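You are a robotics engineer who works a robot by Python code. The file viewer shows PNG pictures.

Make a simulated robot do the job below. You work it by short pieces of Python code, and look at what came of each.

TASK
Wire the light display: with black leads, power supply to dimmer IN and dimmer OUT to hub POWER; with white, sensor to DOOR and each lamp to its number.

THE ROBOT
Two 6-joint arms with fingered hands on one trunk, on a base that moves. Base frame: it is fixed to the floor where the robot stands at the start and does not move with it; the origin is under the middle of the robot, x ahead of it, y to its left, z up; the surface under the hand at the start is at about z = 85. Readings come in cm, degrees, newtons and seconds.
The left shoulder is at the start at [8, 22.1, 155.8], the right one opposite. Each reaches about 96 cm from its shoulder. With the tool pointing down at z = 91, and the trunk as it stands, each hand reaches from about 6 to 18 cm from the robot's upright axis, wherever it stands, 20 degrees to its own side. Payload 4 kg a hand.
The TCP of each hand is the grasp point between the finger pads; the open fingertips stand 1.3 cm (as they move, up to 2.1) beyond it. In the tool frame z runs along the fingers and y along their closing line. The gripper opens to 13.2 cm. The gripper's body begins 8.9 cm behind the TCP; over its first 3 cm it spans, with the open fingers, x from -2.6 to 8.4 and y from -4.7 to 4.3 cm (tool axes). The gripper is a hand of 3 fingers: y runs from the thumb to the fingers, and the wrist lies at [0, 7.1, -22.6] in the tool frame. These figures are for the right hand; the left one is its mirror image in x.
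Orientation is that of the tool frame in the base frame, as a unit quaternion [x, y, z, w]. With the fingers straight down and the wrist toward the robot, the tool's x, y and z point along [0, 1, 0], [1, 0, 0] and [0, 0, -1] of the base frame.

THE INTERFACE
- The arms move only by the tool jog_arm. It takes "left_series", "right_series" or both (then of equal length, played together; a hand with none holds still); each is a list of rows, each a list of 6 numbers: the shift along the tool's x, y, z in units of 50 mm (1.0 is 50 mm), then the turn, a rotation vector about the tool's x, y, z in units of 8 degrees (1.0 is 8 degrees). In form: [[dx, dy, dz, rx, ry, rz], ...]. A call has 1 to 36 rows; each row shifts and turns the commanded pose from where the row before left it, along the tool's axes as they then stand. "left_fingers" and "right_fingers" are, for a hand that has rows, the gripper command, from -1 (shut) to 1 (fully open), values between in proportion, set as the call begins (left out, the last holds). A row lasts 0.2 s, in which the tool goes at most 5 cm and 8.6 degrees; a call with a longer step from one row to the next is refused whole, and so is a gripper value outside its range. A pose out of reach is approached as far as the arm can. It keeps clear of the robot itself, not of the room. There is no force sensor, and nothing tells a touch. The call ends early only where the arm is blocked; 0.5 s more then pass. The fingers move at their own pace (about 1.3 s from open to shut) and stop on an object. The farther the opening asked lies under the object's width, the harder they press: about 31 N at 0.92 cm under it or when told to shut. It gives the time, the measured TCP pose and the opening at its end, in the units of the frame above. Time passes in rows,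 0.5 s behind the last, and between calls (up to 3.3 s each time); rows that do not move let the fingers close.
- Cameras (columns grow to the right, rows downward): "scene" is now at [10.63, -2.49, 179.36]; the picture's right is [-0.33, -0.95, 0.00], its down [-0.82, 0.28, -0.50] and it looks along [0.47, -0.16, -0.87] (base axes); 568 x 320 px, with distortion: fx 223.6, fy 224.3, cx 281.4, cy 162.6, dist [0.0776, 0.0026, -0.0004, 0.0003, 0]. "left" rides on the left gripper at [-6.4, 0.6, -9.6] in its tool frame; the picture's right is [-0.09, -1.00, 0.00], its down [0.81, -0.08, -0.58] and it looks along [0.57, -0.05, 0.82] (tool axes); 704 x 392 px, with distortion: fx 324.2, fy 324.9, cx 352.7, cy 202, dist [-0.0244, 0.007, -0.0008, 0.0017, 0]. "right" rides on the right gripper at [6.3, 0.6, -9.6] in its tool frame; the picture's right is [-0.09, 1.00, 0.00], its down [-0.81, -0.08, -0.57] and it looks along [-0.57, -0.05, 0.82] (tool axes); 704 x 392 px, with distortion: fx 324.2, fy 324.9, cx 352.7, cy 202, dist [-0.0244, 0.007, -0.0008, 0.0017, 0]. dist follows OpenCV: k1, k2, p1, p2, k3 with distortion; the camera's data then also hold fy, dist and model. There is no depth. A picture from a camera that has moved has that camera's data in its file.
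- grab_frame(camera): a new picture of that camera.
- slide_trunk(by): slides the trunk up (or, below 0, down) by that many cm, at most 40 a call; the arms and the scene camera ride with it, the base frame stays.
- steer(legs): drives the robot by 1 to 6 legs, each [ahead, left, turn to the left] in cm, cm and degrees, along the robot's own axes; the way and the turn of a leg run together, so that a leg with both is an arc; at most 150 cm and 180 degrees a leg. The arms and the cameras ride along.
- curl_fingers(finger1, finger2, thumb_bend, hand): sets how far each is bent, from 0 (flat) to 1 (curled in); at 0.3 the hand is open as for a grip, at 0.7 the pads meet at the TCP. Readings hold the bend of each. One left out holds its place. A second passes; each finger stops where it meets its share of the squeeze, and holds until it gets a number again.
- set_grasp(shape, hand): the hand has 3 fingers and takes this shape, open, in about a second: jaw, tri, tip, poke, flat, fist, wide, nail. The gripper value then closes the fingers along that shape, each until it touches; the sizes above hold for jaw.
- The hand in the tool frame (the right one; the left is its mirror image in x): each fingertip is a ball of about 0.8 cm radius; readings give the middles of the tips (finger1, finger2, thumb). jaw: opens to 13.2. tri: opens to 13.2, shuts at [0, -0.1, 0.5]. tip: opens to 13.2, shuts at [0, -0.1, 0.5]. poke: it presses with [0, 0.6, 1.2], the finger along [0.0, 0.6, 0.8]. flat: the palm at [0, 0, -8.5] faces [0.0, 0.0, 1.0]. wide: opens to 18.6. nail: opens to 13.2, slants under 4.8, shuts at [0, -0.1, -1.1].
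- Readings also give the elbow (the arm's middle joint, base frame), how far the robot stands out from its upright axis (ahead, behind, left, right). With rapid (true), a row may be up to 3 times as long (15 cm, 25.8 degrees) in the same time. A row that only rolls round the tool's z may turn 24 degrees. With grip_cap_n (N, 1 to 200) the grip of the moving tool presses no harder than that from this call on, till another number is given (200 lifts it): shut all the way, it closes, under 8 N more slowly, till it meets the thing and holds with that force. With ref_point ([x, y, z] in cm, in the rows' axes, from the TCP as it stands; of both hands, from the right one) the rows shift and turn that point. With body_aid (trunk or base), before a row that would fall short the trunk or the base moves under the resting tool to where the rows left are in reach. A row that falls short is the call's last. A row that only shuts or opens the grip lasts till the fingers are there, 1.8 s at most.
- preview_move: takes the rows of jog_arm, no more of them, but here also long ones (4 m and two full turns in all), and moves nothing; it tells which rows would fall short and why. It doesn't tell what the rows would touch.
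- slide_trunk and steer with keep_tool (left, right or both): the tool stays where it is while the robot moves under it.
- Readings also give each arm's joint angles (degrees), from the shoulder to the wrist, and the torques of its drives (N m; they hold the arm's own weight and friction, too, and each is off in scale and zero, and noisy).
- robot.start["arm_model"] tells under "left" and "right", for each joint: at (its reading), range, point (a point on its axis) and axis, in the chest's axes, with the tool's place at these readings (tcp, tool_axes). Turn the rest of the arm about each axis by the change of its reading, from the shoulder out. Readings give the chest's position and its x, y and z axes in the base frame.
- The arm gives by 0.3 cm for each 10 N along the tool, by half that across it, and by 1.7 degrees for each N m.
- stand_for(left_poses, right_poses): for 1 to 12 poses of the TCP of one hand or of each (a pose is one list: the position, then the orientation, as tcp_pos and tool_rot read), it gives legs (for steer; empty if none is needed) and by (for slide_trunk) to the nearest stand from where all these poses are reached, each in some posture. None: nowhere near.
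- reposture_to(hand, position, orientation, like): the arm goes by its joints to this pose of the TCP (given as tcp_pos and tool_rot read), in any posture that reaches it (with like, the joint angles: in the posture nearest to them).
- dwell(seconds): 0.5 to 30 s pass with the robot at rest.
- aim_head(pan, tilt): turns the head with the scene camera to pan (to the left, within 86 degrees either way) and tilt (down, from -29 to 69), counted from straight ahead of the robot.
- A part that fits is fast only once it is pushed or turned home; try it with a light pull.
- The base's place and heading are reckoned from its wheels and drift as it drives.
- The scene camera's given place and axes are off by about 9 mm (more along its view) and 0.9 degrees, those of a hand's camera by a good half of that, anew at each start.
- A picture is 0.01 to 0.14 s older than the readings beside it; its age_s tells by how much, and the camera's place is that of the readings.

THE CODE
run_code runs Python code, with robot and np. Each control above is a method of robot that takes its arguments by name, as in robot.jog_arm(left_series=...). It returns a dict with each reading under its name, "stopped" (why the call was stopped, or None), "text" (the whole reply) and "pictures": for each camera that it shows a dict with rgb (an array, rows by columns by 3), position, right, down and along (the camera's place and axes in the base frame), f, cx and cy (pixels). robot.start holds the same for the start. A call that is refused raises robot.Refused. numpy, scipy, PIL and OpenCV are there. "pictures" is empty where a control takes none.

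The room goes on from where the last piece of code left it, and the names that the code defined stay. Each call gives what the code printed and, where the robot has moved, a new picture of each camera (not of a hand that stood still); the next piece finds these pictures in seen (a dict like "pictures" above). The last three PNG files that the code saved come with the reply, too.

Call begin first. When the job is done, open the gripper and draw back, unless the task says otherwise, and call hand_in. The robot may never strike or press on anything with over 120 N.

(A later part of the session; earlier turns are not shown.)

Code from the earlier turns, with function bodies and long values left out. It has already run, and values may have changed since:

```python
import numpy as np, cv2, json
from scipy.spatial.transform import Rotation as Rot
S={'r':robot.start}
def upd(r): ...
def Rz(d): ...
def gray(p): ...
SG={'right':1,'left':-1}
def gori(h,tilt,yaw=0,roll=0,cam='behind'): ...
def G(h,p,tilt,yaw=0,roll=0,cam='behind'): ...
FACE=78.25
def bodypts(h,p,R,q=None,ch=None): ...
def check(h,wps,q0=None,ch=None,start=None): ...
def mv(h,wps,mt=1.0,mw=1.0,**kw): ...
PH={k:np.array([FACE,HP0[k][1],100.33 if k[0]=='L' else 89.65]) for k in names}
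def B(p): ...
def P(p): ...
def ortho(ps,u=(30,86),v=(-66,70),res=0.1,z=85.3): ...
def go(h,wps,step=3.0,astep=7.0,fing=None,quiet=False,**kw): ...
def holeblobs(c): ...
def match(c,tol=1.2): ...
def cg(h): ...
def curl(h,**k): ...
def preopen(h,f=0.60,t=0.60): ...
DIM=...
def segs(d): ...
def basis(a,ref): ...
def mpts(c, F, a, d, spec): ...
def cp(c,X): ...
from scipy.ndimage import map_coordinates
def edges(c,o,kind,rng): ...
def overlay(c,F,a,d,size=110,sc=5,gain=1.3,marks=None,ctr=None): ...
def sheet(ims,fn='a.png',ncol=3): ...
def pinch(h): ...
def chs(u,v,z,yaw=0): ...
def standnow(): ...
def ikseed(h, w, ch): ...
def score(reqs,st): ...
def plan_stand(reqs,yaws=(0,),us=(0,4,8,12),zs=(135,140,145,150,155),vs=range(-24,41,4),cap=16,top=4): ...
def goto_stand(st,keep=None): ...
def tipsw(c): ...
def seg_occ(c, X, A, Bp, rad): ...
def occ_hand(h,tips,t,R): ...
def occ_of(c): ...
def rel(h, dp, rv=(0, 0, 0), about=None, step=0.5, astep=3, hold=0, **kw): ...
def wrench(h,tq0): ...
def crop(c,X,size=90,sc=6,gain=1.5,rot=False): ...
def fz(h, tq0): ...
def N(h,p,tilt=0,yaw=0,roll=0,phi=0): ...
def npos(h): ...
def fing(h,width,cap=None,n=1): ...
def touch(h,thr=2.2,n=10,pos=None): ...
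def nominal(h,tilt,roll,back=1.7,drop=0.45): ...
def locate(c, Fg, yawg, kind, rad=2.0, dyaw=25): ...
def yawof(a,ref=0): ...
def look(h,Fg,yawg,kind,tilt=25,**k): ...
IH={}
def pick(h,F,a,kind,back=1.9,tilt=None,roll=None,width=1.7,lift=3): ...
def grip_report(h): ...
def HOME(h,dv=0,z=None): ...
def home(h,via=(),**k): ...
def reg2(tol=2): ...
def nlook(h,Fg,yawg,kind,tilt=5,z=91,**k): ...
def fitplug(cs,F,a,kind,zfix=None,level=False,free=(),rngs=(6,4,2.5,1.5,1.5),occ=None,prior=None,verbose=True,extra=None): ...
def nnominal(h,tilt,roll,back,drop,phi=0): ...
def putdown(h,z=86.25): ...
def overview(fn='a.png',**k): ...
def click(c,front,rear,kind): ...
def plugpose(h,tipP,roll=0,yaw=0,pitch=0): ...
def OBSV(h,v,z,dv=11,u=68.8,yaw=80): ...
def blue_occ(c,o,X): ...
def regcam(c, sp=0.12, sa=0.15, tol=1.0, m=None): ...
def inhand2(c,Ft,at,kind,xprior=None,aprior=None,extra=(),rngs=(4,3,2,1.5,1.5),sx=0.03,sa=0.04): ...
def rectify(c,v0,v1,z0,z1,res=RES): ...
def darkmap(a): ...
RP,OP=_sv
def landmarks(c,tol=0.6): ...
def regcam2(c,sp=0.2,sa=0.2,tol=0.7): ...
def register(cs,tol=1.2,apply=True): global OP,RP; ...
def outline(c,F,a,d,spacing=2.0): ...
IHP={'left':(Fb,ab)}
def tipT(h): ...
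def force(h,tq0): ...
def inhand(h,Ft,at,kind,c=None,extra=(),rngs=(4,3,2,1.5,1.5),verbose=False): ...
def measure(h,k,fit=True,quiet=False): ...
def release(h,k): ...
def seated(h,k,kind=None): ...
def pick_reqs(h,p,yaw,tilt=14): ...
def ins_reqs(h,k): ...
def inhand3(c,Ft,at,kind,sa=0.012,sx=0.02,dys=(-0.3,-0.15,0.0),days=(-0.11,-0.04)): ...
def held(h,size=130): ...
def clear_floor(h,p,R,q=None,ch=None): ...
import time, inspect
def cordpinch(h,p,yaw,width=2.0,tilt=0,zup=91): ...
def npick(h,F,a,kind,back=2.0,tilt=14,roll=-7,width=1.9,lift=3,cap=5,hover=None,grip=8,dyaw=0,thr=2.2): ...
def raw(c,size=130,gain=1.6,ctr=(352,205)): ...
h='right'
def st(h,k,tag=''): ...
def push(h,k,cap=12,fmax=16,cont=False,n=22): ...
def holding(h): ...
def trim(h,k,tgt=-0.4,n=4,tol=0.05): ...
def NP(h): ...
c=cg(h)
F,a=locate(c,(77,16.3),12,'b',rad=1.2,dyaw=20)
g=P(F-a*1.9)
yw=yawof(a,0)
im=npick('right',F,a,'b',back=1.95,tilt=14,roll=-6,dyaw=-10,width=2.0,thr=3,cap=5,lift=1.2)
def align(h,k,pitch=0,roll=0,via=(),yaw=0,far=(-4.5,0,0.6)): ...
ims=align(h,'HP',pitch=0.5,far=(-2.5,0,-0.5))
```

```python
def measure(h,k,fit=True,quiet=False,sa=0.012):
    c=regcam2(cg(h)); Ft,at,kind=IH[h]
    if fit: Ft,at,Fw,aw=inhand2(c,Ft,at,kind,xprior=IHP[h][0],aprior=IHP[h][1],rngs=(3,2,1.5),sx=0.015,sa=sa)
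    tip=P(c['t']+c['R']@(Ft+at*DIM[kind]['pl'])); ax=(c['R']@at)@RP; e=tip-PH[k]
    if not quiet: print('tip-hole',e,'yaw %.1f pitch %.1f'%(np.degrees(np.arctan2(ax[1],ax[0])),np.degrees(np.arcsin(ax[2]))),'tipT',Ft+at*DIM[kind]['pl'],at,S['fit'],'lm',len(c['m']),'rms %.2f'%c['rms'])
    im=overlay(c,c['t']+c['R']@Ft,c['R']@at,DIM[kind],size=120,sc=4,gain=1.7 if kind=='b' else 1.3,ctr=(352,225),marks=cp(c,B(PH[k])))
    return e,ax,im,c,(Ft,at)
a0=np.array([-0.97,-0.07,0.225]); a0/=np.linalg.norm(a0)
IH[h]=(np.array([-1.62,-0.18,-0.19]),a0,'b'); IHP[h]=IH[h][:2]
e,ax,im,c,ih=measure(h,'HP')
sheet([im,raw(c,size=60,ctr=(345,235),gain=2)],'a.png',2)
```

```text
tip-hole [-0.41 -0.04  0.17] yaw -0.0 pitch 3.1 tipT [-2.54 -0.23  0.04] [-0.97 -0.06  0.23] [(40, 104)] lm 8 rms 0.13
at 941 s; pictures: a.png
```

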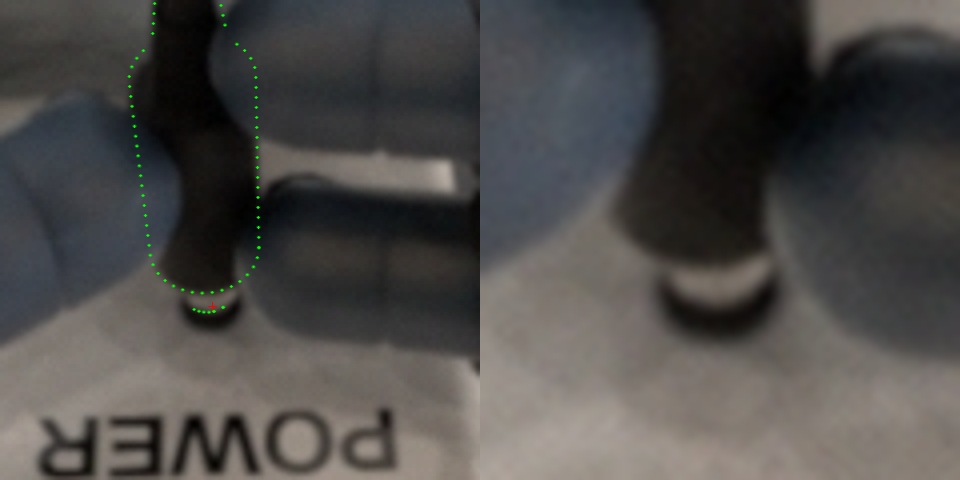

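```python
def push(h,k,cap=12,fmax=16.5,cont=False,n=22,fup=12):
    fing(h,0,cap=cap); pl=DIM[IH[h][2]]['pl']; e=S['e']; t0=tipT(h); ims=[]; ok=False; up=0; f_=S['f'] if cont else np.zeros(3); dep=e[0]+e[2]*1.15
    if not cont: S['tq0']=None
    for i in range(n):
        g=0.6*(e[0]<-0.1); dz=-e[2]*g; du=0.25
        if dep>0.25 and f_[0]<-fup and dep<pl-0.17 and up<0.25: dz=0.1; up+=dz; du=0.0
        rel(h,(du,-e[1]*g,dz),about=tipT(h),step=0.3)
        if S['tq0'] is None: S['tq0']=np.array(S['r'][h+'_joint torques'])
        e,ax,im,c,ih=measure(h,k,quiet=True,sa=0.02); ims.append(im); f_=force(h,S['tq0']); slip=np.linalg.norm(ih[0]+ih[1]*pl-t0)
        dep=e[0]+e[2]*1.15   # depth if the pin is in the hole
        print('e',e,'depth %.2f'%dep,'F',f_.round(1),'slip %.2f'%slip,'pitch %.1f'%np.degrees(np.arcsin(ax[2])),'Ft',ih[0],S['fit'],'lm',len(c['m']),'up %.2f'%up); S['e']=e; S['c']=c
        if S['fit'][0][0]<22 or not holding(h): break
        if dep>pl-0.17 and f_[0]<-10.5: ok=True; break
        if f_[0]<-fmax or slip>0.35 or (dep<0.1 and f_[0]<-6): break
    S['f']=f_; print('HOME' if ok else 'NOT HOME'); return ok,ims
IH[h]=ih+('b',)
rel(h,(0,0.03,-0.12),(0,1.2,0),about=tipT(h)); trim(h,'HP',n=2,tol=0.07)
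ok,ims=push(h,'HP'); sheet(ims[-4:],'a.png',4)
```

```text
tip-hole [-0.42  0.03  0.03] yaw 0.1 pitch 2.0 tipT [-2.54 -0.23  0.03] [-0.97 -0.06  0.23] [(39, 104)] lm 8 rms 0.12
e [-0.21 -0.02  0.12] depth -0.07 F [0. 0. 0.] slip 0.08 pitch 3.1 Ft [-1.63 -0.2  -0.23] [(43, 107)] lm 8 up 0.00
e [-0.09 -0.02  0.09] depth 0.01 F [-0.5 -0.9 -0.8] slip 0.11 pitch 3.3 Ft [-1.64 -0.19 -0.26] [(45, 106)] lm 7 up 0.00
e [ 0.07 -0.03  0.01] depth 0.09 F [-3.7  1.1  0.3] slip 0.08 pitch 1.7 Ft [-1.65 -0.17 -0.26] [(43, 102)] lm 7 up 0.00
e [ 0.19 -0.05 -0.07] depth 0.12 F [-6.   0.3 -1.1] slip 0.07 pitch 1.0 Ft [-1.64 -0.18 -0.26] [(38, 101)] lm 7 up 0.00
e [ 0.26 -0.05 -0.11] depth 0.14 F [-10.4   0.6  -0.4] slip 0.08 pitch 1.7 Ft [-1.64 -0.17 -0.26] [(39, 105)] lm 7 up 0.00
e [ 0.36 -0.04 -0.17] depth 0.16 F [-14.1   0.6  -0.8] slip 0.05 pitch 1.3 Ft [-1.63 -0.16 -0.24] [(38, 106)] lm 7 up 0.00
e [ 0.43 -0.03 -0.21] depth 0.19 F [-17.4   0.8  -0.6] slip 0.04 pitch 1.7 Ft [-1.63 -0.16 -0.22] [(36, 106)] lm 7 up 0.00
NOT HOME
at 947 s; pictures: scene, right, a.png
```

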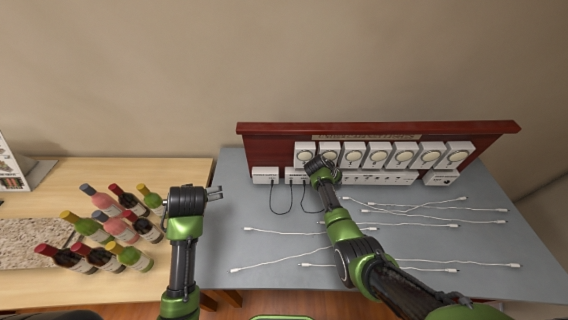

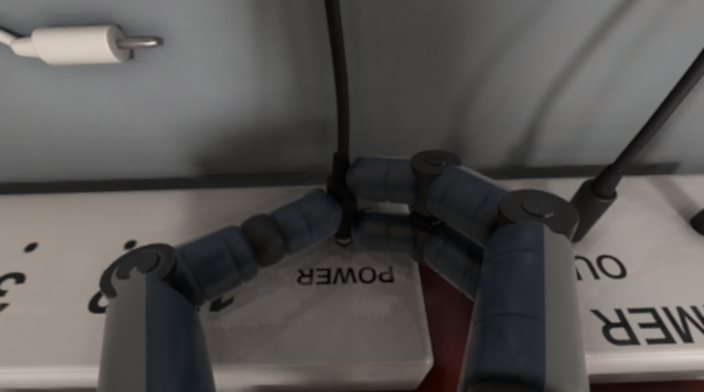

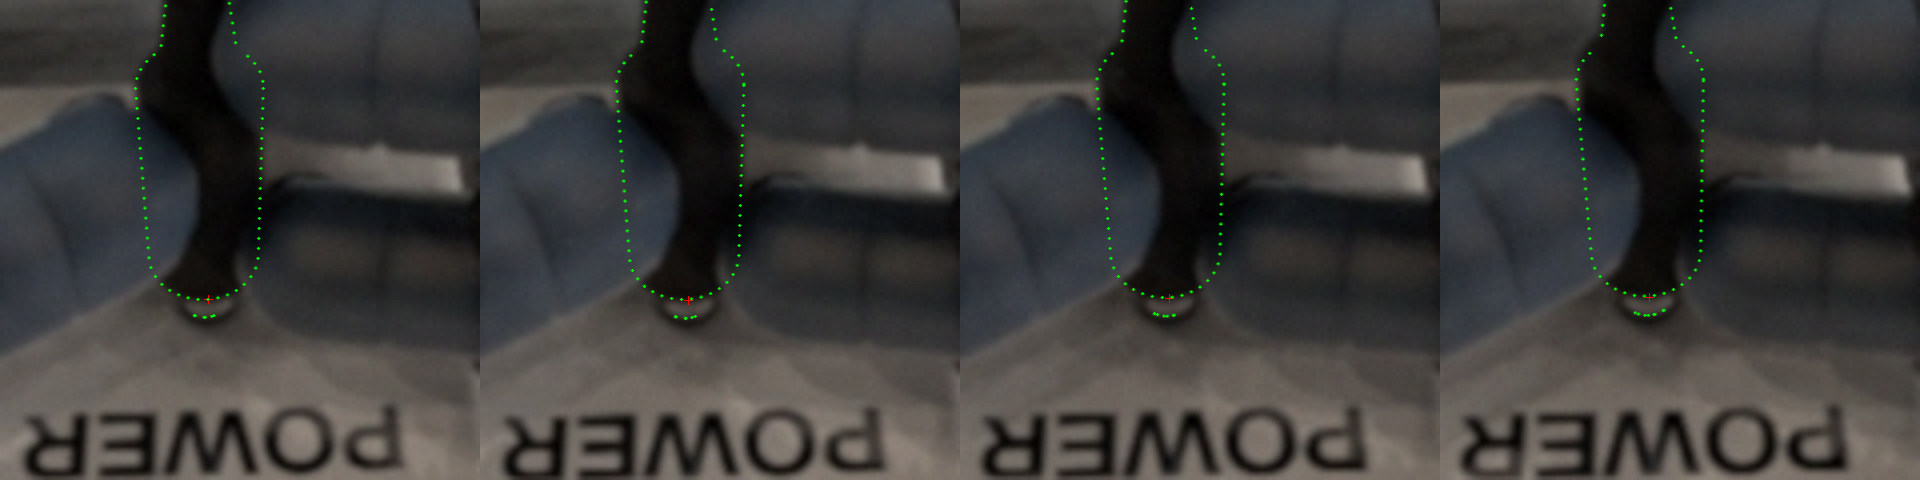

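```python
ims=[]
for d in [(0,0,0.1),(0,0,0.1),(0,0,0.1)]:
    rel(h,d); ims.append(st(h,'HP',str(d)))
    if S['f'][0]>-11: break
sheet(ims,'a.png',4)
```

```text
(0, 0, 0.1) e [ 0.44 -0.02 -0.22] dep 0.19 F [-16.8   0.8  -2.4] yaw -1.0 pitch 2.0 tilt 15.1 Ft [-1.63 -0.15 -0.22] [(36, 106)]
(0, 0, 0.1) e [ 0.97 -0.16 -0.18] dep 0.77 F [-9.2 -0.2 -1.2] yaw -1.9 pitch 2.5 tilt 15.3 Ft [-1.56 -0.27  0.05] [(29, 106)]
at 947 s; pictures: scene, right, a.png
```

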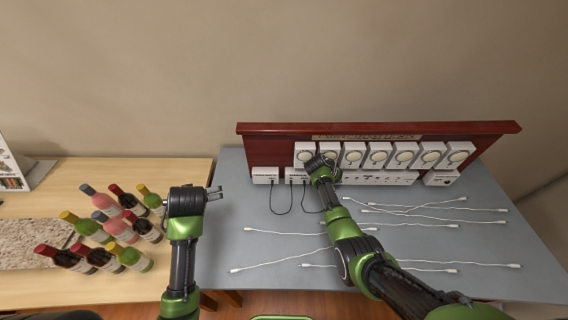

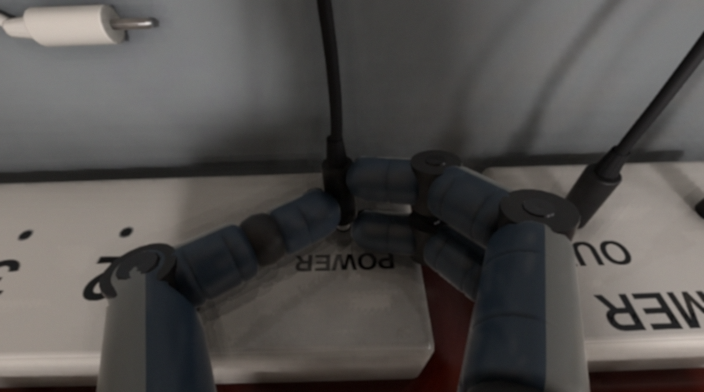

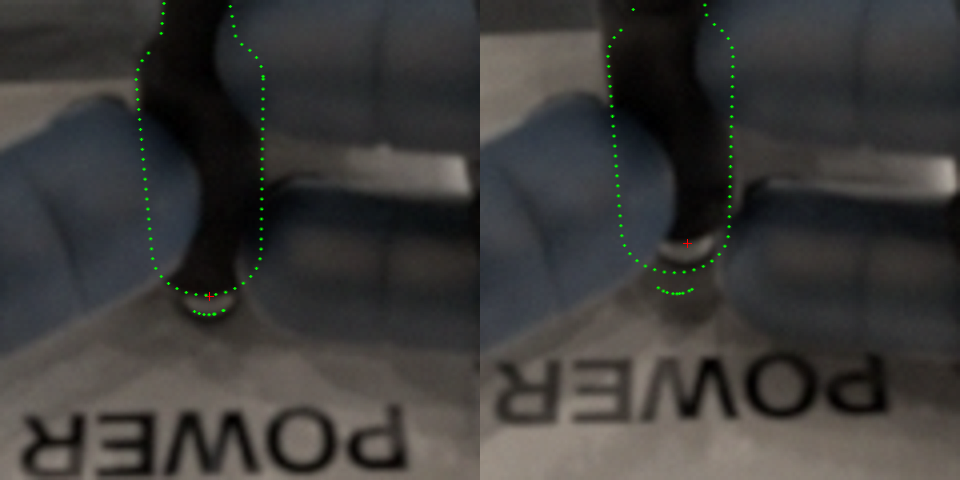

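```python
def inhole(c,k,kind,deps=(0.2,0.45,0.7),pts=(0,5)):
    pl=DIM[kind]['pl']; best=None
    for dep in deps:
        for pt in pts:
            a0=RP@np.array([np.cos(np.radians(pt)),0,np.sin(np.radians(pt))]); F0=B(PH[k])-a0*(pl-dep)
            F_,a_,_=fitplug([c],F0,a0,kind,occ=lambda c,o,X: blue_occ(c,o,X)|(o[:,0]<2),rngs=(4,3,2,1.5),verbose=False,prior=lambda F,a: np.r_[(P(F)+(a@RP)*((FACE-P(F)[0])/(a@RP)[0])-PH[k])[1:]*30,(a@RP)[2]*8])
            if best is None or S['fit'][0][0]>best[0]: best=(S['fit'][0][0],F_,a_)
    n,F_,a_=best; ap=a_@RP; print('inhole gap %.2f yaw %.1f pitch %.1f'%(FACE-P(F_)[0],np.degrees(np.arctan2(ap[1],ap[0])),np.degrees(np.arcsin(ap[2]))),n,'Ft',c['R'].T@(F_-c['t']),c['R'].T@a_); return F_,a_
c=regcam2(cg(h)); F_,a_=inhole(c,'HP','b'); print(S['r']['right_fingertips'],P(c['t']+np.array(S['r']['right_fingertips'])@c['R'].T))
sheet([overlay(c,F_,a_,DIM['b'],size=130,sc=5,gain=2,ctr=(345,190))],'a.png',1)
```

```text
inhole gap 0.68 yaw 1.3 pitch 5.2 44 Ft [-0.92 -0.12 -0.28] [-0.98 -0.04  0.18]
[[1.16, 1.1, -0.99], [-1.23, 0.99, -1.15], [0.0, -0.88, -1.38]] [[75.31 16.32 89.72]
 [77.57 16.35 90.51]
 [76.44 14.41 90.4 ]]
at 947 s; pictures: a.png
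```

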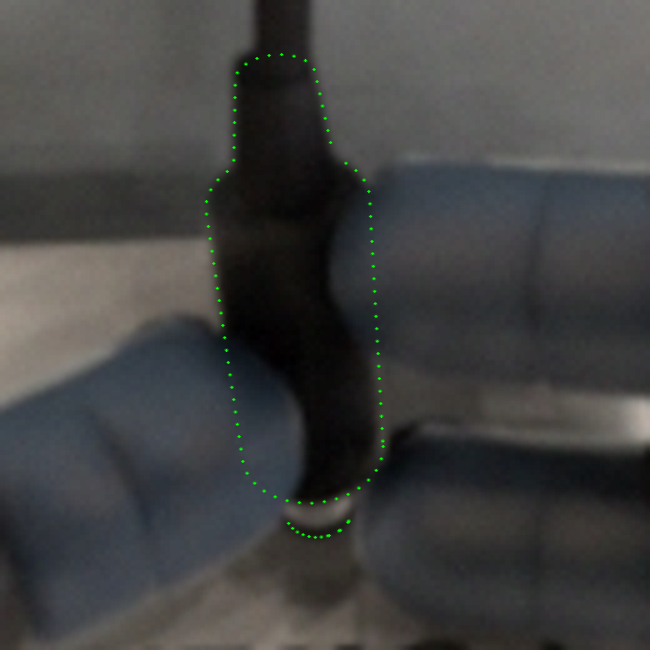

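```python
rel(h,(-0.3,0,0)); print(force(h,S['tq0']))
fing(h,1.9)
c=regcam2(cg(h)); F_,a_=inhole(c,'HP','b',pts=(0,5,12))
sheet([overlay(c,F_,a_,DIM['b'],size=130,sc=5,gain=2,ctr=(345,190))],'a.png',1)
```

```text
[-2.57 -0.15 -2.68]
inhole gap 0.62 yaw 0.8 pitch 5.7 94 Ft [-0.89 -0.08 -0.13] [-0.98 -0.05  0.17]
at 949 s; pictures: scene, right, a.png
```

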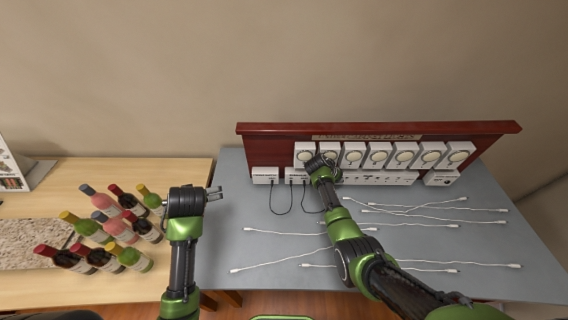

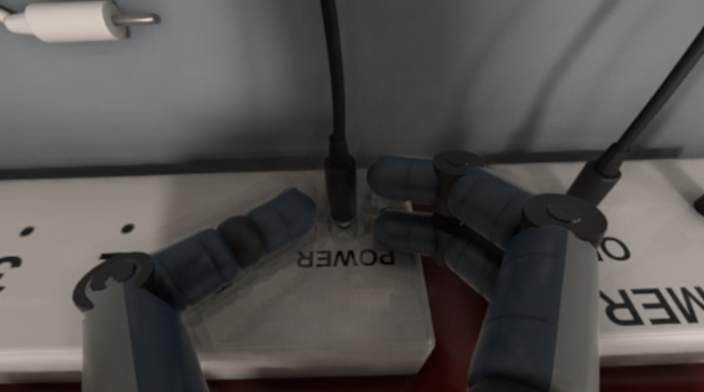

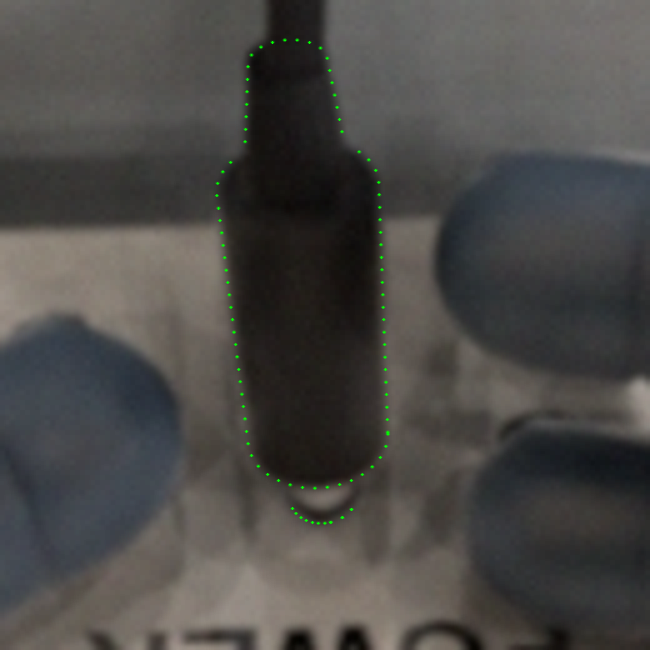

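```python
def toolfor(h,F,a,Ft,at,roll=0):
    ap=a@RP; R0=RP.T@N(h,(0,0,0),12,np.degrees(np.arctan2(ap[1],ap[0])),roll)[1]; cur=R0@at; ax=np.cross(cur,ap)
    R=RP@Rot.from_rotvec(ax/(np.linalg.norm(ax)+1e-12)*np.arcsin(min(1,np.linalg.norm(ax)))).as_matrix()@R0
    return F-R@Ft,R
def vmove(h,c,t,R,step=0.5,**k):
    # move so that the tool, as the camera c sees it, comes to (t,R)
    rv=Rot.from_matrix(RP.T@R@c['R'].T@RP).as_rotvec(degrees=True); return rel(h,(t-c['t'])@RP,rv,about=np.zeros(3),step=step,**k)
def deepgrip(h,ang=15.5,back=1.9,off=0.0):
    s=SG[h]; at=np.array([-s*np.cos(np.radians(ang)),-0.04,np.sin(np.radians(ang))]); at/=np.linalg.norm(at)
    return np.array([0,-0.03,-1.17+off])+at*back,at
def regrip(h,k,kind,F_,a_,c,ang=15.5,back=1.9,roll=0):
    Ft,at=deepgrip(h,ang,back)
    for it in range(2):
        t,R=toolfor(h,F_,a_,Ft,at,roll); vmove(h,c,t,R,step=0.4)
        c=regcam2(cg(h)); F_,a_=inhole(c,k,kind,deps=(DIM[kind]['pl']-(FACE-P(F_)[0]),),pts=(5,))
    fing(h,0,cap=5); fing(h,0,cap=10); c=regcam2(cg(h)); F_,a_=inhole(c,k,kind,deps=(DIM[kind]['pl']-(FACE-P(F_)[0]),),pts=(3,6))
    IH[h]=(c['R'].T@(F_-c['t']),c['R'].T@a_,kind); IHP[h]=IH[h][:2]; print(S['r'][h+'_fingertips'])
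    return F_,a_,c
F_,a_,c=regrip(h,'HP','b',F_,a_,c)
sheet([overlay(c,F_,a_,DIM['b'],size=130,sc=5,gain=2,ctr=(345,200))],'a.png',1)
```

```text
inhole gap 0.67 yaw 0.7 pitch 4.9 79 Ft [-1.86 -0.12 -0.76] [-0.96 -0.05  0.28]
inhole gap 0.69 yaw 0.6 pitch 4.5 78 Ft [-1.78 -0.13 -0.68] [-0.96 -0.04  0.28]
inhole gap 0.70 yaw -1.0 pitch 2.6 34 Ft [-1.78 -0.11 -0.7 ] [-0.95 -0.07  0.31]
[[1.21, 1.17, -1.01], [-1.22, 1.14, -1.14], [0.01, -1.14, -1.24]]
at 953 s; pictures: scene, right, a.png
```

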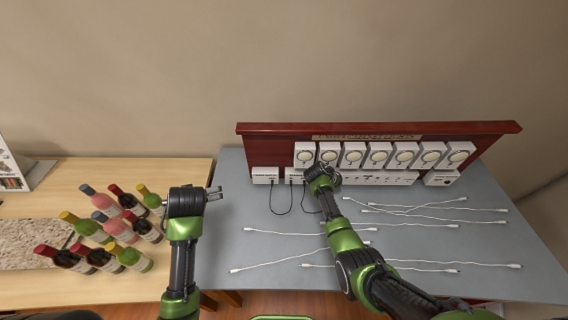

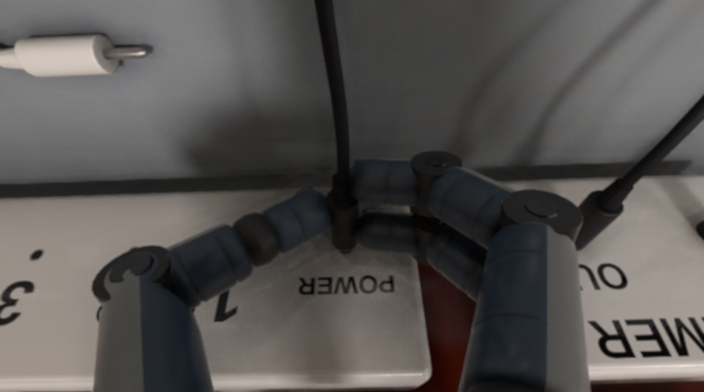

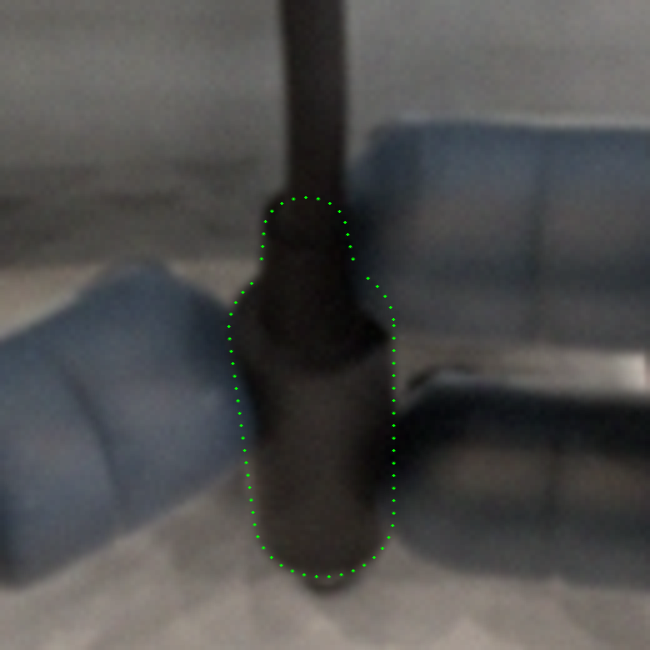

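```python
def gapm(h,k,quiet=False):
    kind=IH[h][2]; c=regcam2(cg(h)); Ft,at,_=IH[h]; F0=c['t']+c['R']@Ft; a0=c['R']@at
    F_,a_,_=fitplug([c],F0,a0,kind,occ=lambda c,o,X: blue_occ(c,o,X)|(o[:,0]<2),rngs=(4,2.5,1.5),verbose=False,prior=lambda F,a: np.r_[(P(F)+(a@RP)*((FACE-P(F)[0])/(a@RP)[0])-PH[k])[1:]*15,((c['R'].T@a)-at)[2]*15])
    IH[h]=(c['R'].T@(F_-c['t']),c['R'].T@a_,kind); ap=a_@RP; f_=force(h,S['tq0']); S['f']=f_; S['c']=c; gap=FACE-P(F_)[0]
    print('gap %.2f yaw %.1f pitch %.1f'%(gap,np.degrees(np.arctan2(ap[1],ap[0])),np.degrees(np.arcsin(ap[2]))),'F',f_.round(1),'Ft',IH[h][0],S['fit'],'lm',len(c['m']))
    return gap,f_,overlay(c,F_,a_,DIM[kind],size=120,sc=4,gain=1.7 if kind=='b' else 1.3,ctr=(352,215))
def push2(h,k,cap=14,fmax=18,cont=False,n=14):
    fing(h,0,cap=cap); ims=[]; ok=False
    if not cont: S['tq0']=None
    for i in range(n):
        rel(h,(0.22,0,0.015),step=0.3)
        if S['tq0'] is None: S['tq0']=np.array(S['r'][h+'_joint torques'])
        gap,f_,im=gapm(h,k); ims.append(im)
        if gap<0.15 and f_[0]<-10: ok=True; break
        if f_[0]<-fmax or not holding(h): break
    print('HOME' if ok else 'NOT HOME'); return ok,ims
hole=c['R'].T@(B(PH['HP'])-c['t'])
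rel(h,(0,0,0),(0,4,0.5),about=hole,astep=1.5)
ok,ims=push2(h,'HP'); sheet(ims[-4:],'a.png',4)
```

```text
gap 0.60 yaw -1.5 pitch -0.9 F [0. 0. 0.] Ft [-1.84 -0.11 -0.63] [(31, 91)] lm 7
gap 0.57 yaw -1.1 pitch -1.0 F [-3.2  1.5 -0.1] Ft [-1.8  -0.09 -0.69] [(28, 91)] lm 7
gap 0.47 yaw -1.3 pitch -1.0 F [-4.9  0.6 -0.9] Ft [-1.8  -0.09 -0.67] [(32, 92)] lm 7
gap 0.11 yaw -1.2 pitch -1.0 F [-3.8  1.9 -0.5] Ft [-1.82 -0.09 -0.65] [(31, 91)] lm 7
gap 0.01 yaw -1.4 pitch -1.0 F [-3.9  1.  -1.1] Ft [-1.81 -0.1  -0.66] [(31, 91)] lm 7
gap 0.01 yaw -1.2 pitch -1.1 F [-7.5  0.9 -1.1] Ft [-1.79 -0.09 -0.68] [(29, 91)] lm 6
gap 0.01 yaw -1.1 pitch -1.1 F [-12.    1.1  -0.8] Ft [-1.77 -0.08 -0.7 ] [(29, 91)] lm 6
HOME
at 958 s; pictures: scene, right, a.png
```

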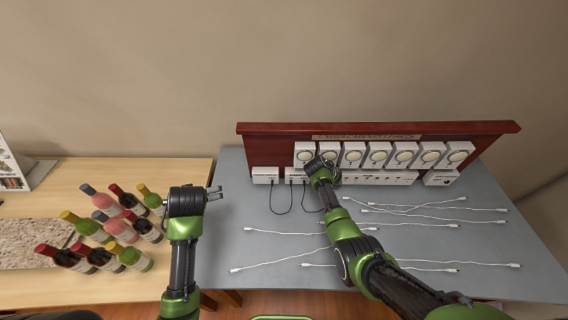

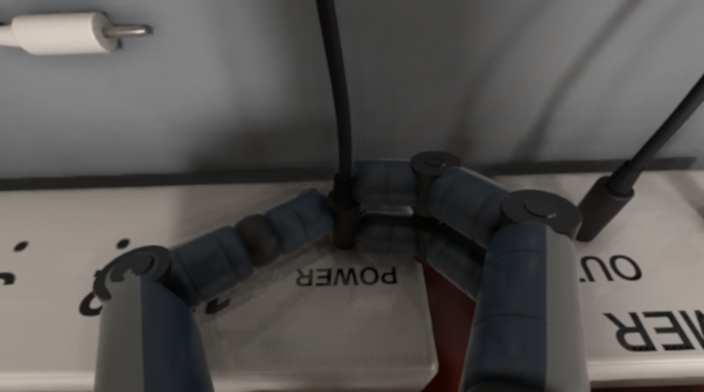

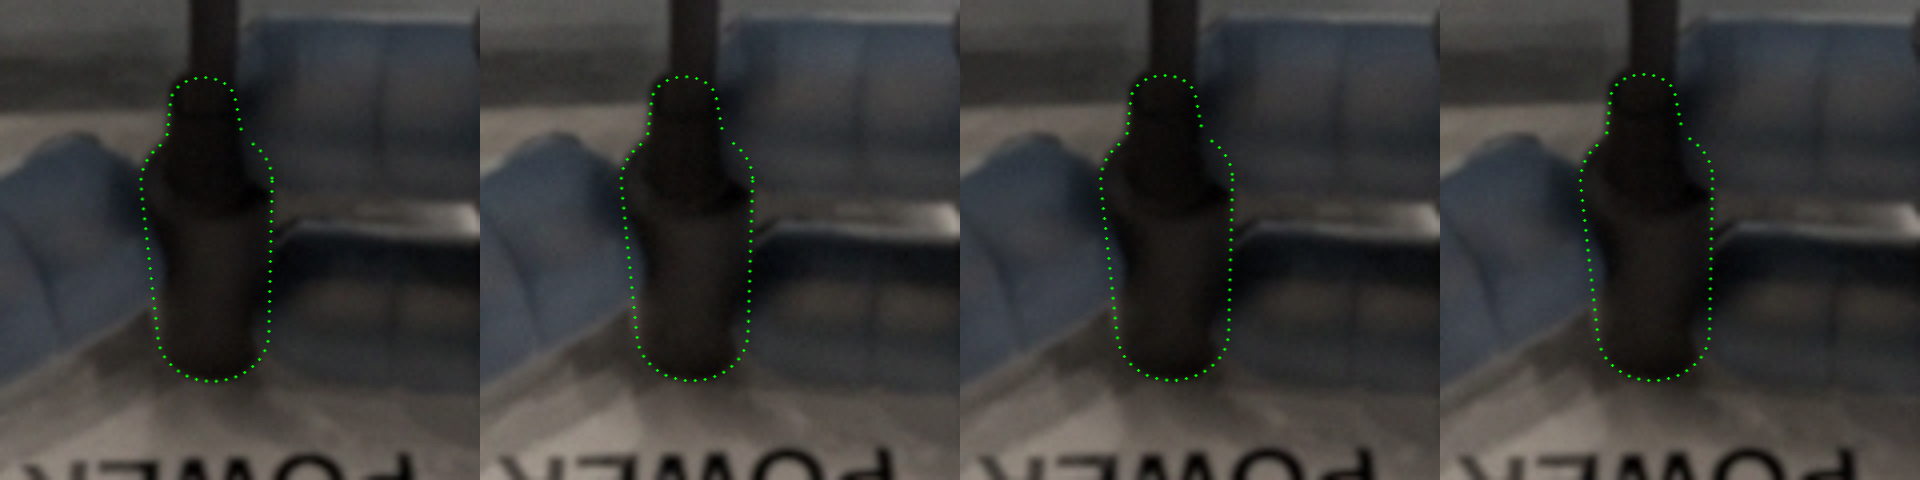

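```python
for d in (-0.45,-0.15,-0.1):
    rel(h,(d,0,0)); gapm(h,'HP')
rel(h,(0.4,0,0)); gapm(h,'HP')
im=release(h,'HP'); sheet([im],'a.png',1)
```

```text
gap 0.00 yaw -1.0 pitch -1.3 F [-5.9  0.1  0. ] Ft [-1.8  -0.08 -0.68] [(29, 90)] lm 6
gap 0.00 yaw -1.1 pitch -1.2 F [-2.9  0.7 -0.4] Ft [-1.82 -0.09 -0.66] [(27, 91)] lm 7
gap -0.00 yaw -1.1 pitch -1.4 F [ 0.6 -1.9 -1.9] Ft [-1.84 -0.1  -0.63] [(28, 89)] lm 7
gap -0.01 yaw -1.1 pitch -1.2 F [-6.9  0.5 -0.8] Ft [-1.81 -0.09 -0.65] [(29, 91)] lm 6
seated HP front-face [-0.02  0.   -0.  ] axis [ 1.   -0.02 -0.03] [(52, 59)] lm 10
at 964 s; pictures: scene, right, a.png
```

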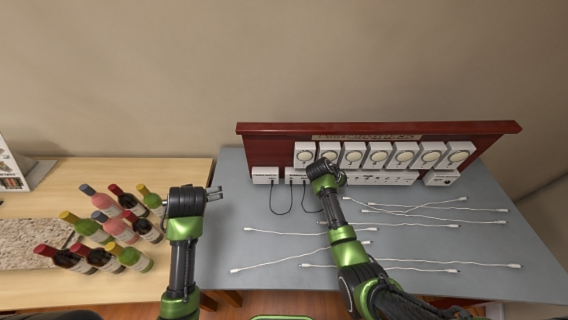

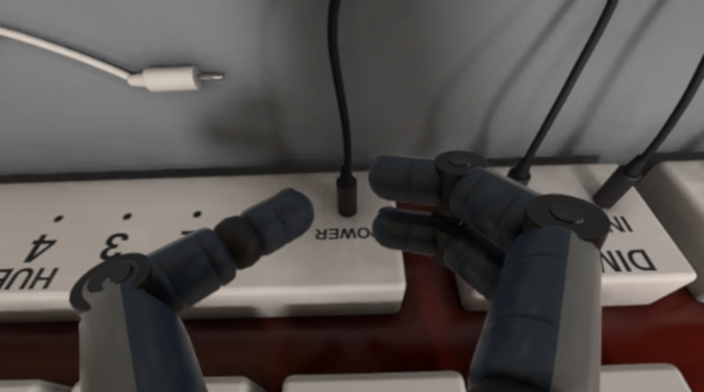

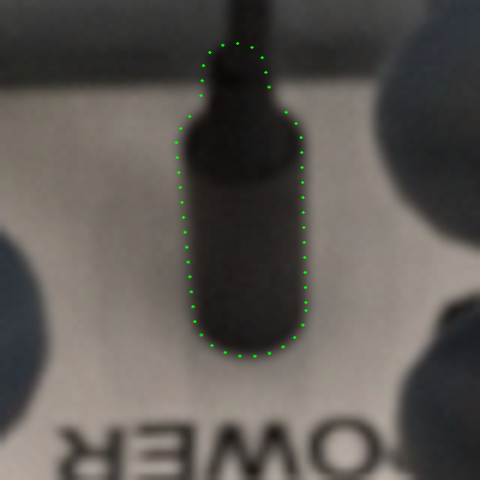

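```python
mv(h,[N(h,(71,24.75,93.5),16,0)],quiet=True)
c=regcam2(cg(h)); F_,a_=inhole(c,'DO','b',deps=(0.9,),pts=(0,)); ims=[overlay(c,F_,a_,DIM['b'],size=80,sc=6,gain=1.6)]
mv(h,[N(h,(73.5,24.75,92.3),16,0)],quiet=True)
c=regcam2(cg(h)); F_,a_=inhole(c,'DO','b',deps=(0.9,),pts=(0,)); ims+=[overlay(c,F_,a_,DIM['b'],size=80,sc=6,gain=1.6)]
sheet(ims,'a.png',2)
```

```text
inhole gap 0.07 yaw -0.6 pitch -0.0 51 Ft [-6.04 -0.25  4.53] [-0.96 -0.01  0.28]
inhole gap 0.05 yaw -0.4 pitch 1.0 65 Ft [-3.67  0.05  2.65] [-0.97 -0.01  0.26]
at 966 s; pictures: scene, right, a.png
```

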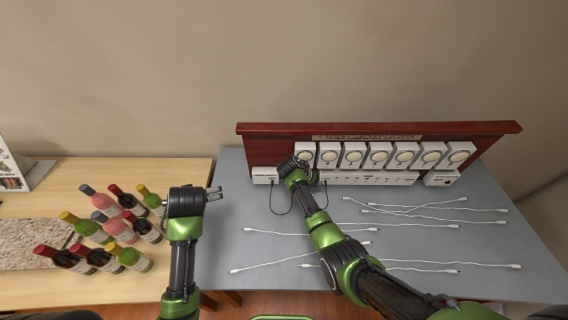

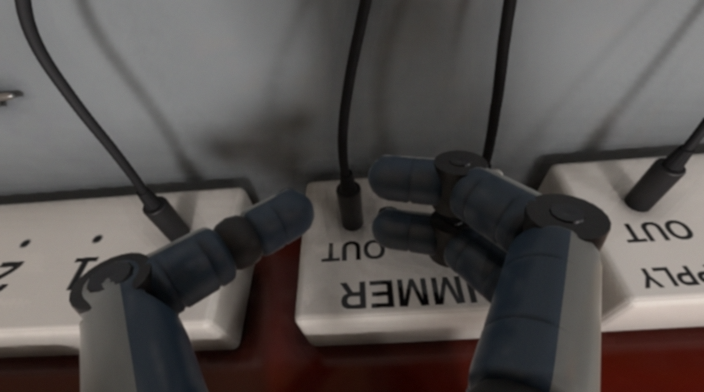

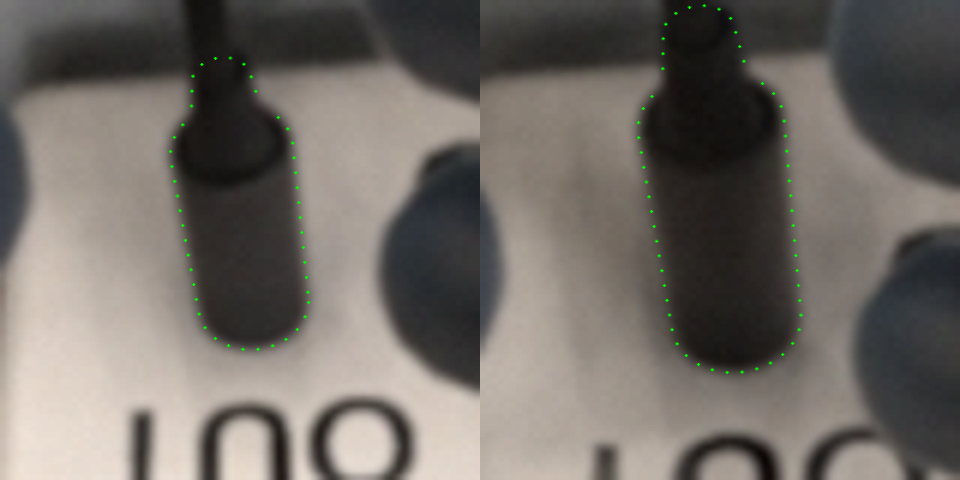

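```python
def pulltest(h,k,f=2.5):
    for i in range(8):
        rel(h,(-0.4 if S['f'][0]<-8 else -0.15,0,0)); gap,f_,im=gapm(h,k)
        if f_[0]>f or gap>0.2: break
    return gap
F_,a_,c=regrip(h,'DO','b',F_,a_,c,back=2.05)
ok,ims=push2(h,'DO'); gap=pulltest(h,'DO'); 
rel(h,(0.5,0,0)); gapm(h,'DO')
im=release(h,'DO'); sheet([im],'a.png',1)
```

```text
inhole gap 0.05 yaw -0.1 pitch 1.1 68 Ft [-2.02 -0.26 -0.53] [-0.96 -0.05  0.27]
inhole gap 0.05 yaw -0.2 pitch 1.1 71 Ft [-1.93 -0.17 -0.66] [-0.96 -0.04  0.27]
inhole gap 0.09 yaw -1.9 pitch -0.7 35 Ft [-1.89 -0.11 -0.65] [-0.95 -0.06  0.3 ]
[[1.24, 1.04, -1.14], [-1.18, 1.2, -1.03], [-0.01, -1.17, -1.14]]
gap 0.05 yaw -2.7 pitch -1.2 F [0. 0. 0.] Ft [-1.89 -0.12 -0.65] [(31, 89)] lm 7
gap 0.07 yaw -2.4 pitch -1.2 F [-5.   1.3 -0. ] Ft [-1.84 -0.1  -0.71] [(32, 90)] lm 7
gap 0.03 yaw -2.3 pitch -1.3 F [-7.7  0.8 -0.5] Ft [-1.84 -0.1  -0.68] [(31, 89)] lm 7
gap 0.03 yaw -2.0 pitch -1.6 F [-11.2   0.3  -0.3] Ft [-1.81 -0.09 -0.7 ] [(31, 90)] lm 7
HOME
gap 0.04 yaw -1.7 pitch -1.8 F [-4.9  1.  -0.7] Ft [-1.83 -0.07 -0.68] [(27, 89)] lm 7
gap 0.03 yaw -1.6 pitch -1.6 F [-3.9  0.1 -0.2] Ft [-1.85 -0.07 -0.67] [(31, 89)] lm 7
gap 0.02 yaw -1.5 pitch -2.0 F [ 0.5  0.8 -0.9] Ft [-1.88 -0.07 -0.63] [(32, 88)] lm 7
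gap 0.01 yaw -1.4 pitch -2.2 F [ 2.8  1.4 -0.8] Ft [-1.9  -0.07 -0.61] [(27, 88)] lm 7
gap 0.01 yaw -1.2 pitch -2.5 F [-4.8  2.3 -1.2] Ft [-1.86 -0.05 -0.62] [(26, 88)] lm 7
seated DO front-face [-0.02 -0.   -0.  ] axis [ 1.   -0.02 -0.03] [(53, 59)] lm 13
at 981 s; pictures: scene, right, a.png
```

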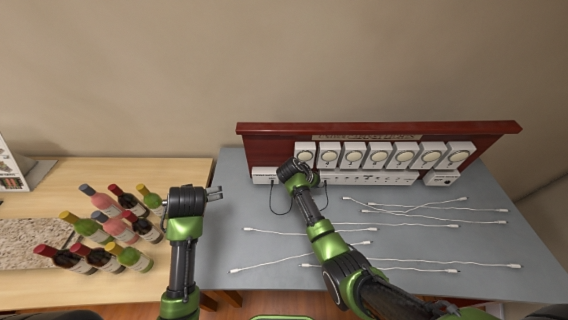

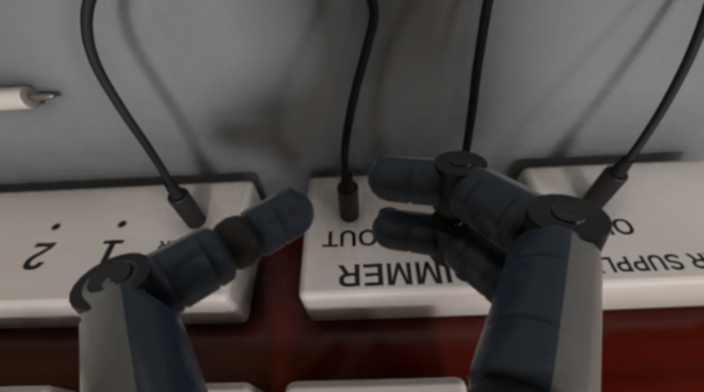

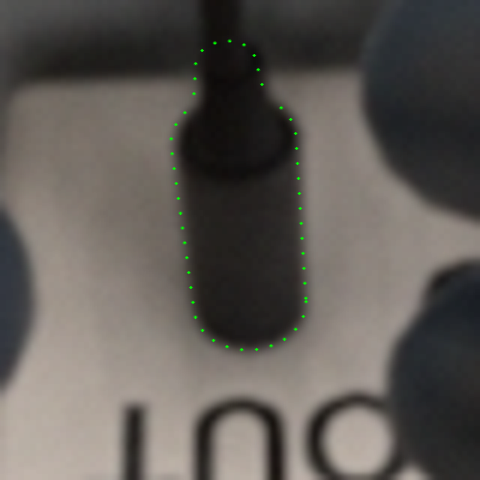

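```python
rel(h,(-5,0,7),step=2.5); home('right')
goto_stand((8,-4,150,0)); reg2(2)
overview('a.png',u=(34,84),v=(-64,60),res=0.08)
```

```text
stand [  7.98  -3.93 149.9    0.11] [52.1, 29.0, 32.9, 32.5]
register n [44, 35] d [-0.02  0.44 -0.1   0.32] rms 1.32
at 987 s; pictures: scene, right, left, a.png
```

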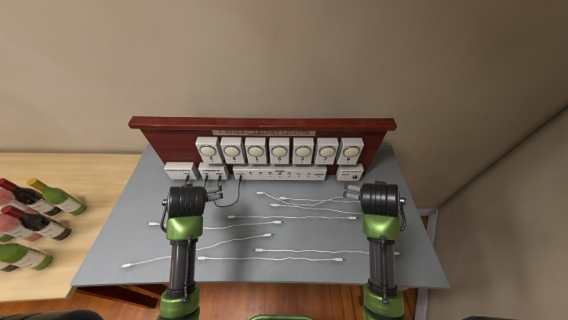

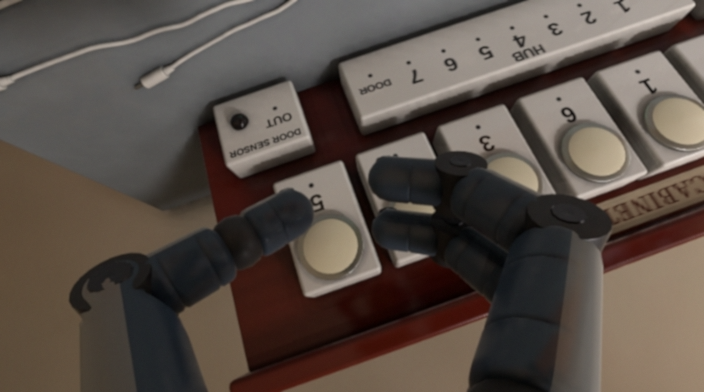

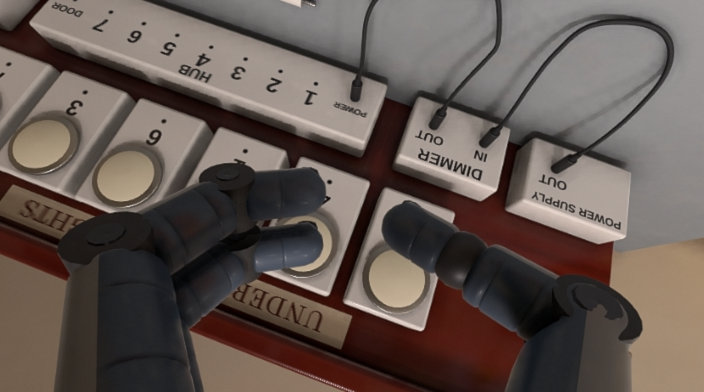

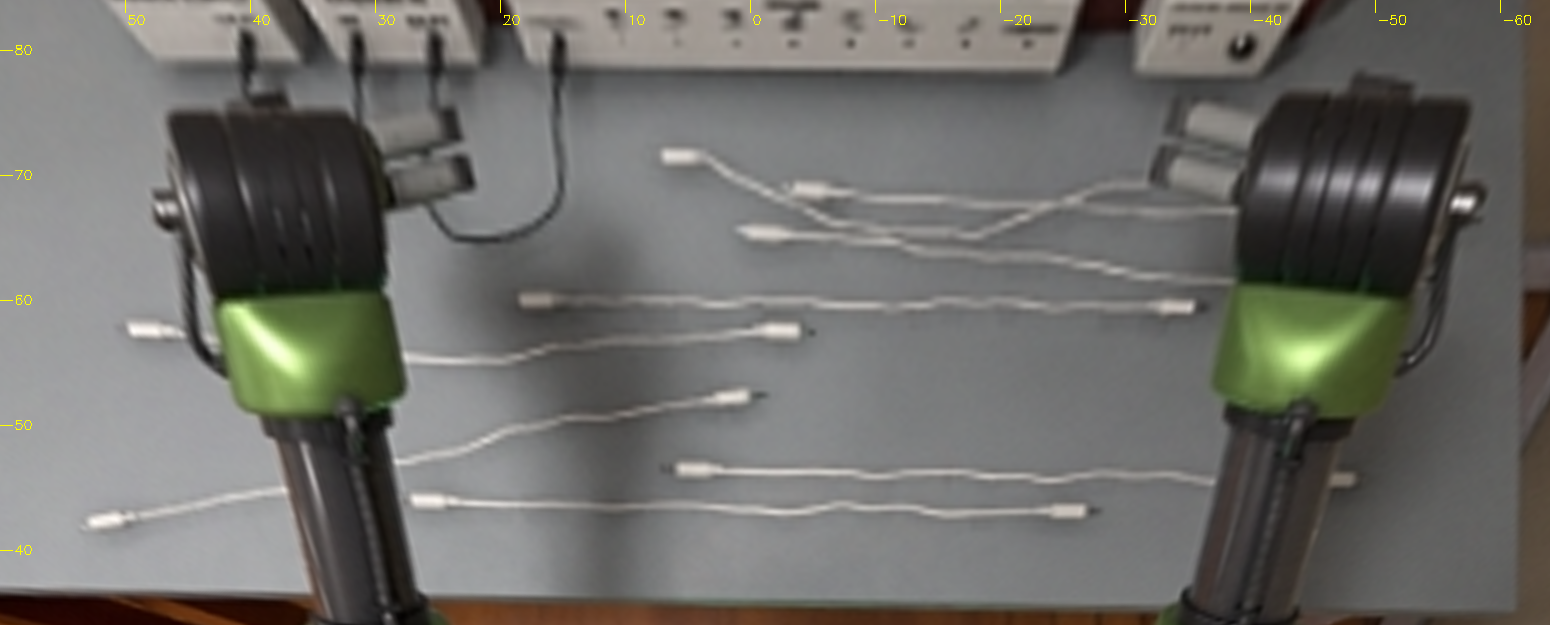

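```python
t0=time.time()
vs=(-60,-50,-40,-30,-20,-10,0,10,20,30)
for z in (150,140):
  print('chest z',z,'rel v',vs)
  for yaw in (-90,-70,-45,90,110):
    for u in (46,58,68):
      print('  yaw',yaw,'u',u,[int(score([('right',N('right',(u,v,86),14,yaw,-7))],(8,0,z,0))) for v in vs])
print(time.time()-t0)
```

```text
chest z 150 rel v (-60, -50, -40, -30, -20, -10, 0, 10, 20, 30)
  yaw -90 u 46 [14, 6, 0, -5, -8, -7, -3, 3, -50, -50]
  yaw -90 u 58 [5, 10, 3, -1, -3, -1, 4, -50, -50, -50]
  yaw -90 u 68 [-50, -50, -50, 7, 3, -50, -50, -50, -50, -50]
  yaw -70 u 46 [24, 16, 8, 0, -5, -7, -6, 0, -50, -50]
  yaw -70 u 58 [20, 17, 9, 3, 0, -1, 2, -50, -50, -50]
  yaw -70 u 68 [-50, -50, 13, 13, 11, -3, -50, -50, -50, -50]
  yaw -45 u 46 [39, 31, 23, 13, 3, -2, -4, -1, 5, -50]
  yaw -45 u 58 [31, 30, 21, 13, 7, 3, 3, 6, -50, -50]
  yaw -45 u 68 [-50, 13, 27, 20, 15, 15, -50, -50, -50, -50]
  yaw 90 u 46 [-68, -59, -49, -36, -15, 11, 34, 49, 49, 26]
  yaw 90 u 58 [-69, -53, -41, -28, -12, 5, 23, 38, 29, -50]
  yaw 90 u 68 [-50, -50, -40, -26, -12, 2, 17, 20, -50, -50]
  yaw 110 u 46 [-85, -75, -66, -54, -38, -16, 4, 21, 33, 26]
  yaw 110 u 58 [-50, -71, -60, -48, -35, -20, -5, 8, 20, -50]
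  yaw 110 u 68 [-50, -50, -62, -49, -37, -25, -12, -1, -50, -50]
chest z 140 rel v (-60, -50, -40, -30, -20, -10, 0, 10, 20, 30)
  yaw -90 u 46 [0, -7, -14, -21, -24, -24, -20, -13, -2, -50]
  yaw -90 u 58 [3, -5, -12, -18, -20, -19, -14, -5, -50, -50]
  yaw -90 u 68 [-50, 4, -4, -9, -10, -8, 1, -50, -50, -50]
  yaw -70 u 46 [10, 2, -5, -13, -20, -24, -23, -18, -8, -50]
  yaw -70 u 58 [11, 2, -5, -11, -16, -18, -16, -9, -50, -50]
  yaw -70 u 68 [6, 9, 0, -5, -8, -8, -2, -50, -50, -50]
  yaw -45 u 46 [25, 18, 9, 0, -11, -18, -21, -19, -11, -50]
  yaw -45 u 58 [24, 16, 7, 0, -7, -12, -13, -9, -50, -50]
  yaw -45 u 68 [24, 19, 11, 4, 0, -3, -1, -50, -50, -50]
  yaw 90 u 46 [-58, -50, -40, -28, -9, 12, 31, 41, 41, 44]
  yaw 90 u 58 [-53, -43, -33, -21, -7, 7, 22, 34, 44, 26]
  yaw 90 u 68 [-50, -42, -30, -19, -7, 5, 17, 28, 25, -50]
  yaw 110 u 46 [-74, -65, -56, -45, -30, -11, 6, 20, 30, 38]
  yaw 110 u 58 [-72, -60, -50, -40, -27, -14, -1, 10, 19, 24]
  yaw 110 u 68 [-50, -61, -50, -39, -28, -17, -7, 2, 12, -50]
3.241077423095703
at 987 s; pictures: none, as the robot has not moved
```

```python
def cordline(c,p,yaw,half=1.6,w=1.3,z=85.3,sign=1):
    g=cv2.GaussianBlur(gray(c).astype(np.float32),(0,0),0.8); d=Rz(yaw)[:,0]; n=Rz(yaw)[:,1]; ss=np.linspace(-half,half,13); tt=np.arange(-w-0.5,w+0.5,0.03); out=[]
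    for s in ss:
        X=B(np.array([p[0],p[1],z])+s*d+tt[:,None]*n); uv=cp(c,X); pr=map_coordinates(g,[uv[:,1],uv[:,0]],order=1,mode='nearest')*sign
        ker=np.r_[-np.ones(7),np.ones(14),-np.ones(7)]; r_=np.convolve(pr,ker,'same'); r_[:15]=r_[-15:]=-1e9; i=r_.argmax(); out.append((s,tt[i]-0.015,r_[i]/14))
    o=np.array(out); k=np.polyfit(o[:,0],o[:,1],1); res=o[:,1]-np.polyval(k,o[:,0]); q=np.array([p[0],p[1],z])+k[1]*n
    print('cord at',q,'yaw %.1f'%(yaw+np.degrees(np.arctan(k[0]))),'res %.2f'%np.abs(res).max(),'contrast %.0f'%o[:,2].min()); return q,yaw+np.degrees(np.arctan(k[0]))
h='right'
print(score(pick_reqs(h,(71.5,5),90)+pick_reqs(h,(60,8),90)+ins_reqs(h,'HD'),standnow()))
w=N(h,(60,8,91.5),5,90); print(check(h,[(w[0]+[0,0,6],w[1]),w]))
mv(h,[(w[0]+[0,0,6],w[1]),w],fing=-1+2.3/6.6,grip_cap_n=30,quiet=True)
c=cg(h); ANV=cordline(c,(60,8),90)
```

```text
15.788811018665001
{'margin': 16.3, 'jump': 5.8, 'err': 0.0, 'minq6': 60, 'table': 5.58, 'wall': 11.79, 'q': array([ -40.9,   17.9,    0. ,   74. ,  -25. ,  -59.7, -131. ])}
Traceback (most recent call last):
  File "code177", line 12, in <module>
    c=cg(h); ANV=cordline(c,(60,8),90)
                 ~~~~~~~~^^^^^^^^^^^^^
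  File "code177", line 4, in cordline
    X=B(np.array([p[0],p[1],z])+s*d+tt[:,None]*n); uv=cp(c,X); pr=map_coordinates(g,[uv[:,1],uv[:,0]],order=1,mode='nearest')*sign
  File "code26", line 6, in B
    def B(p): return RP@np.array(p,float)+OP
                     ~~^~~~~~~~~~~~~~~~~~
ValueError: matmul: Input operand 1 has a mismatch in its core dimension 0, with gufunc signature (n?,k),(k,m?)->(n?,m?) (size 121 is different from 3)
at 991 s; pictures: scene, right
```

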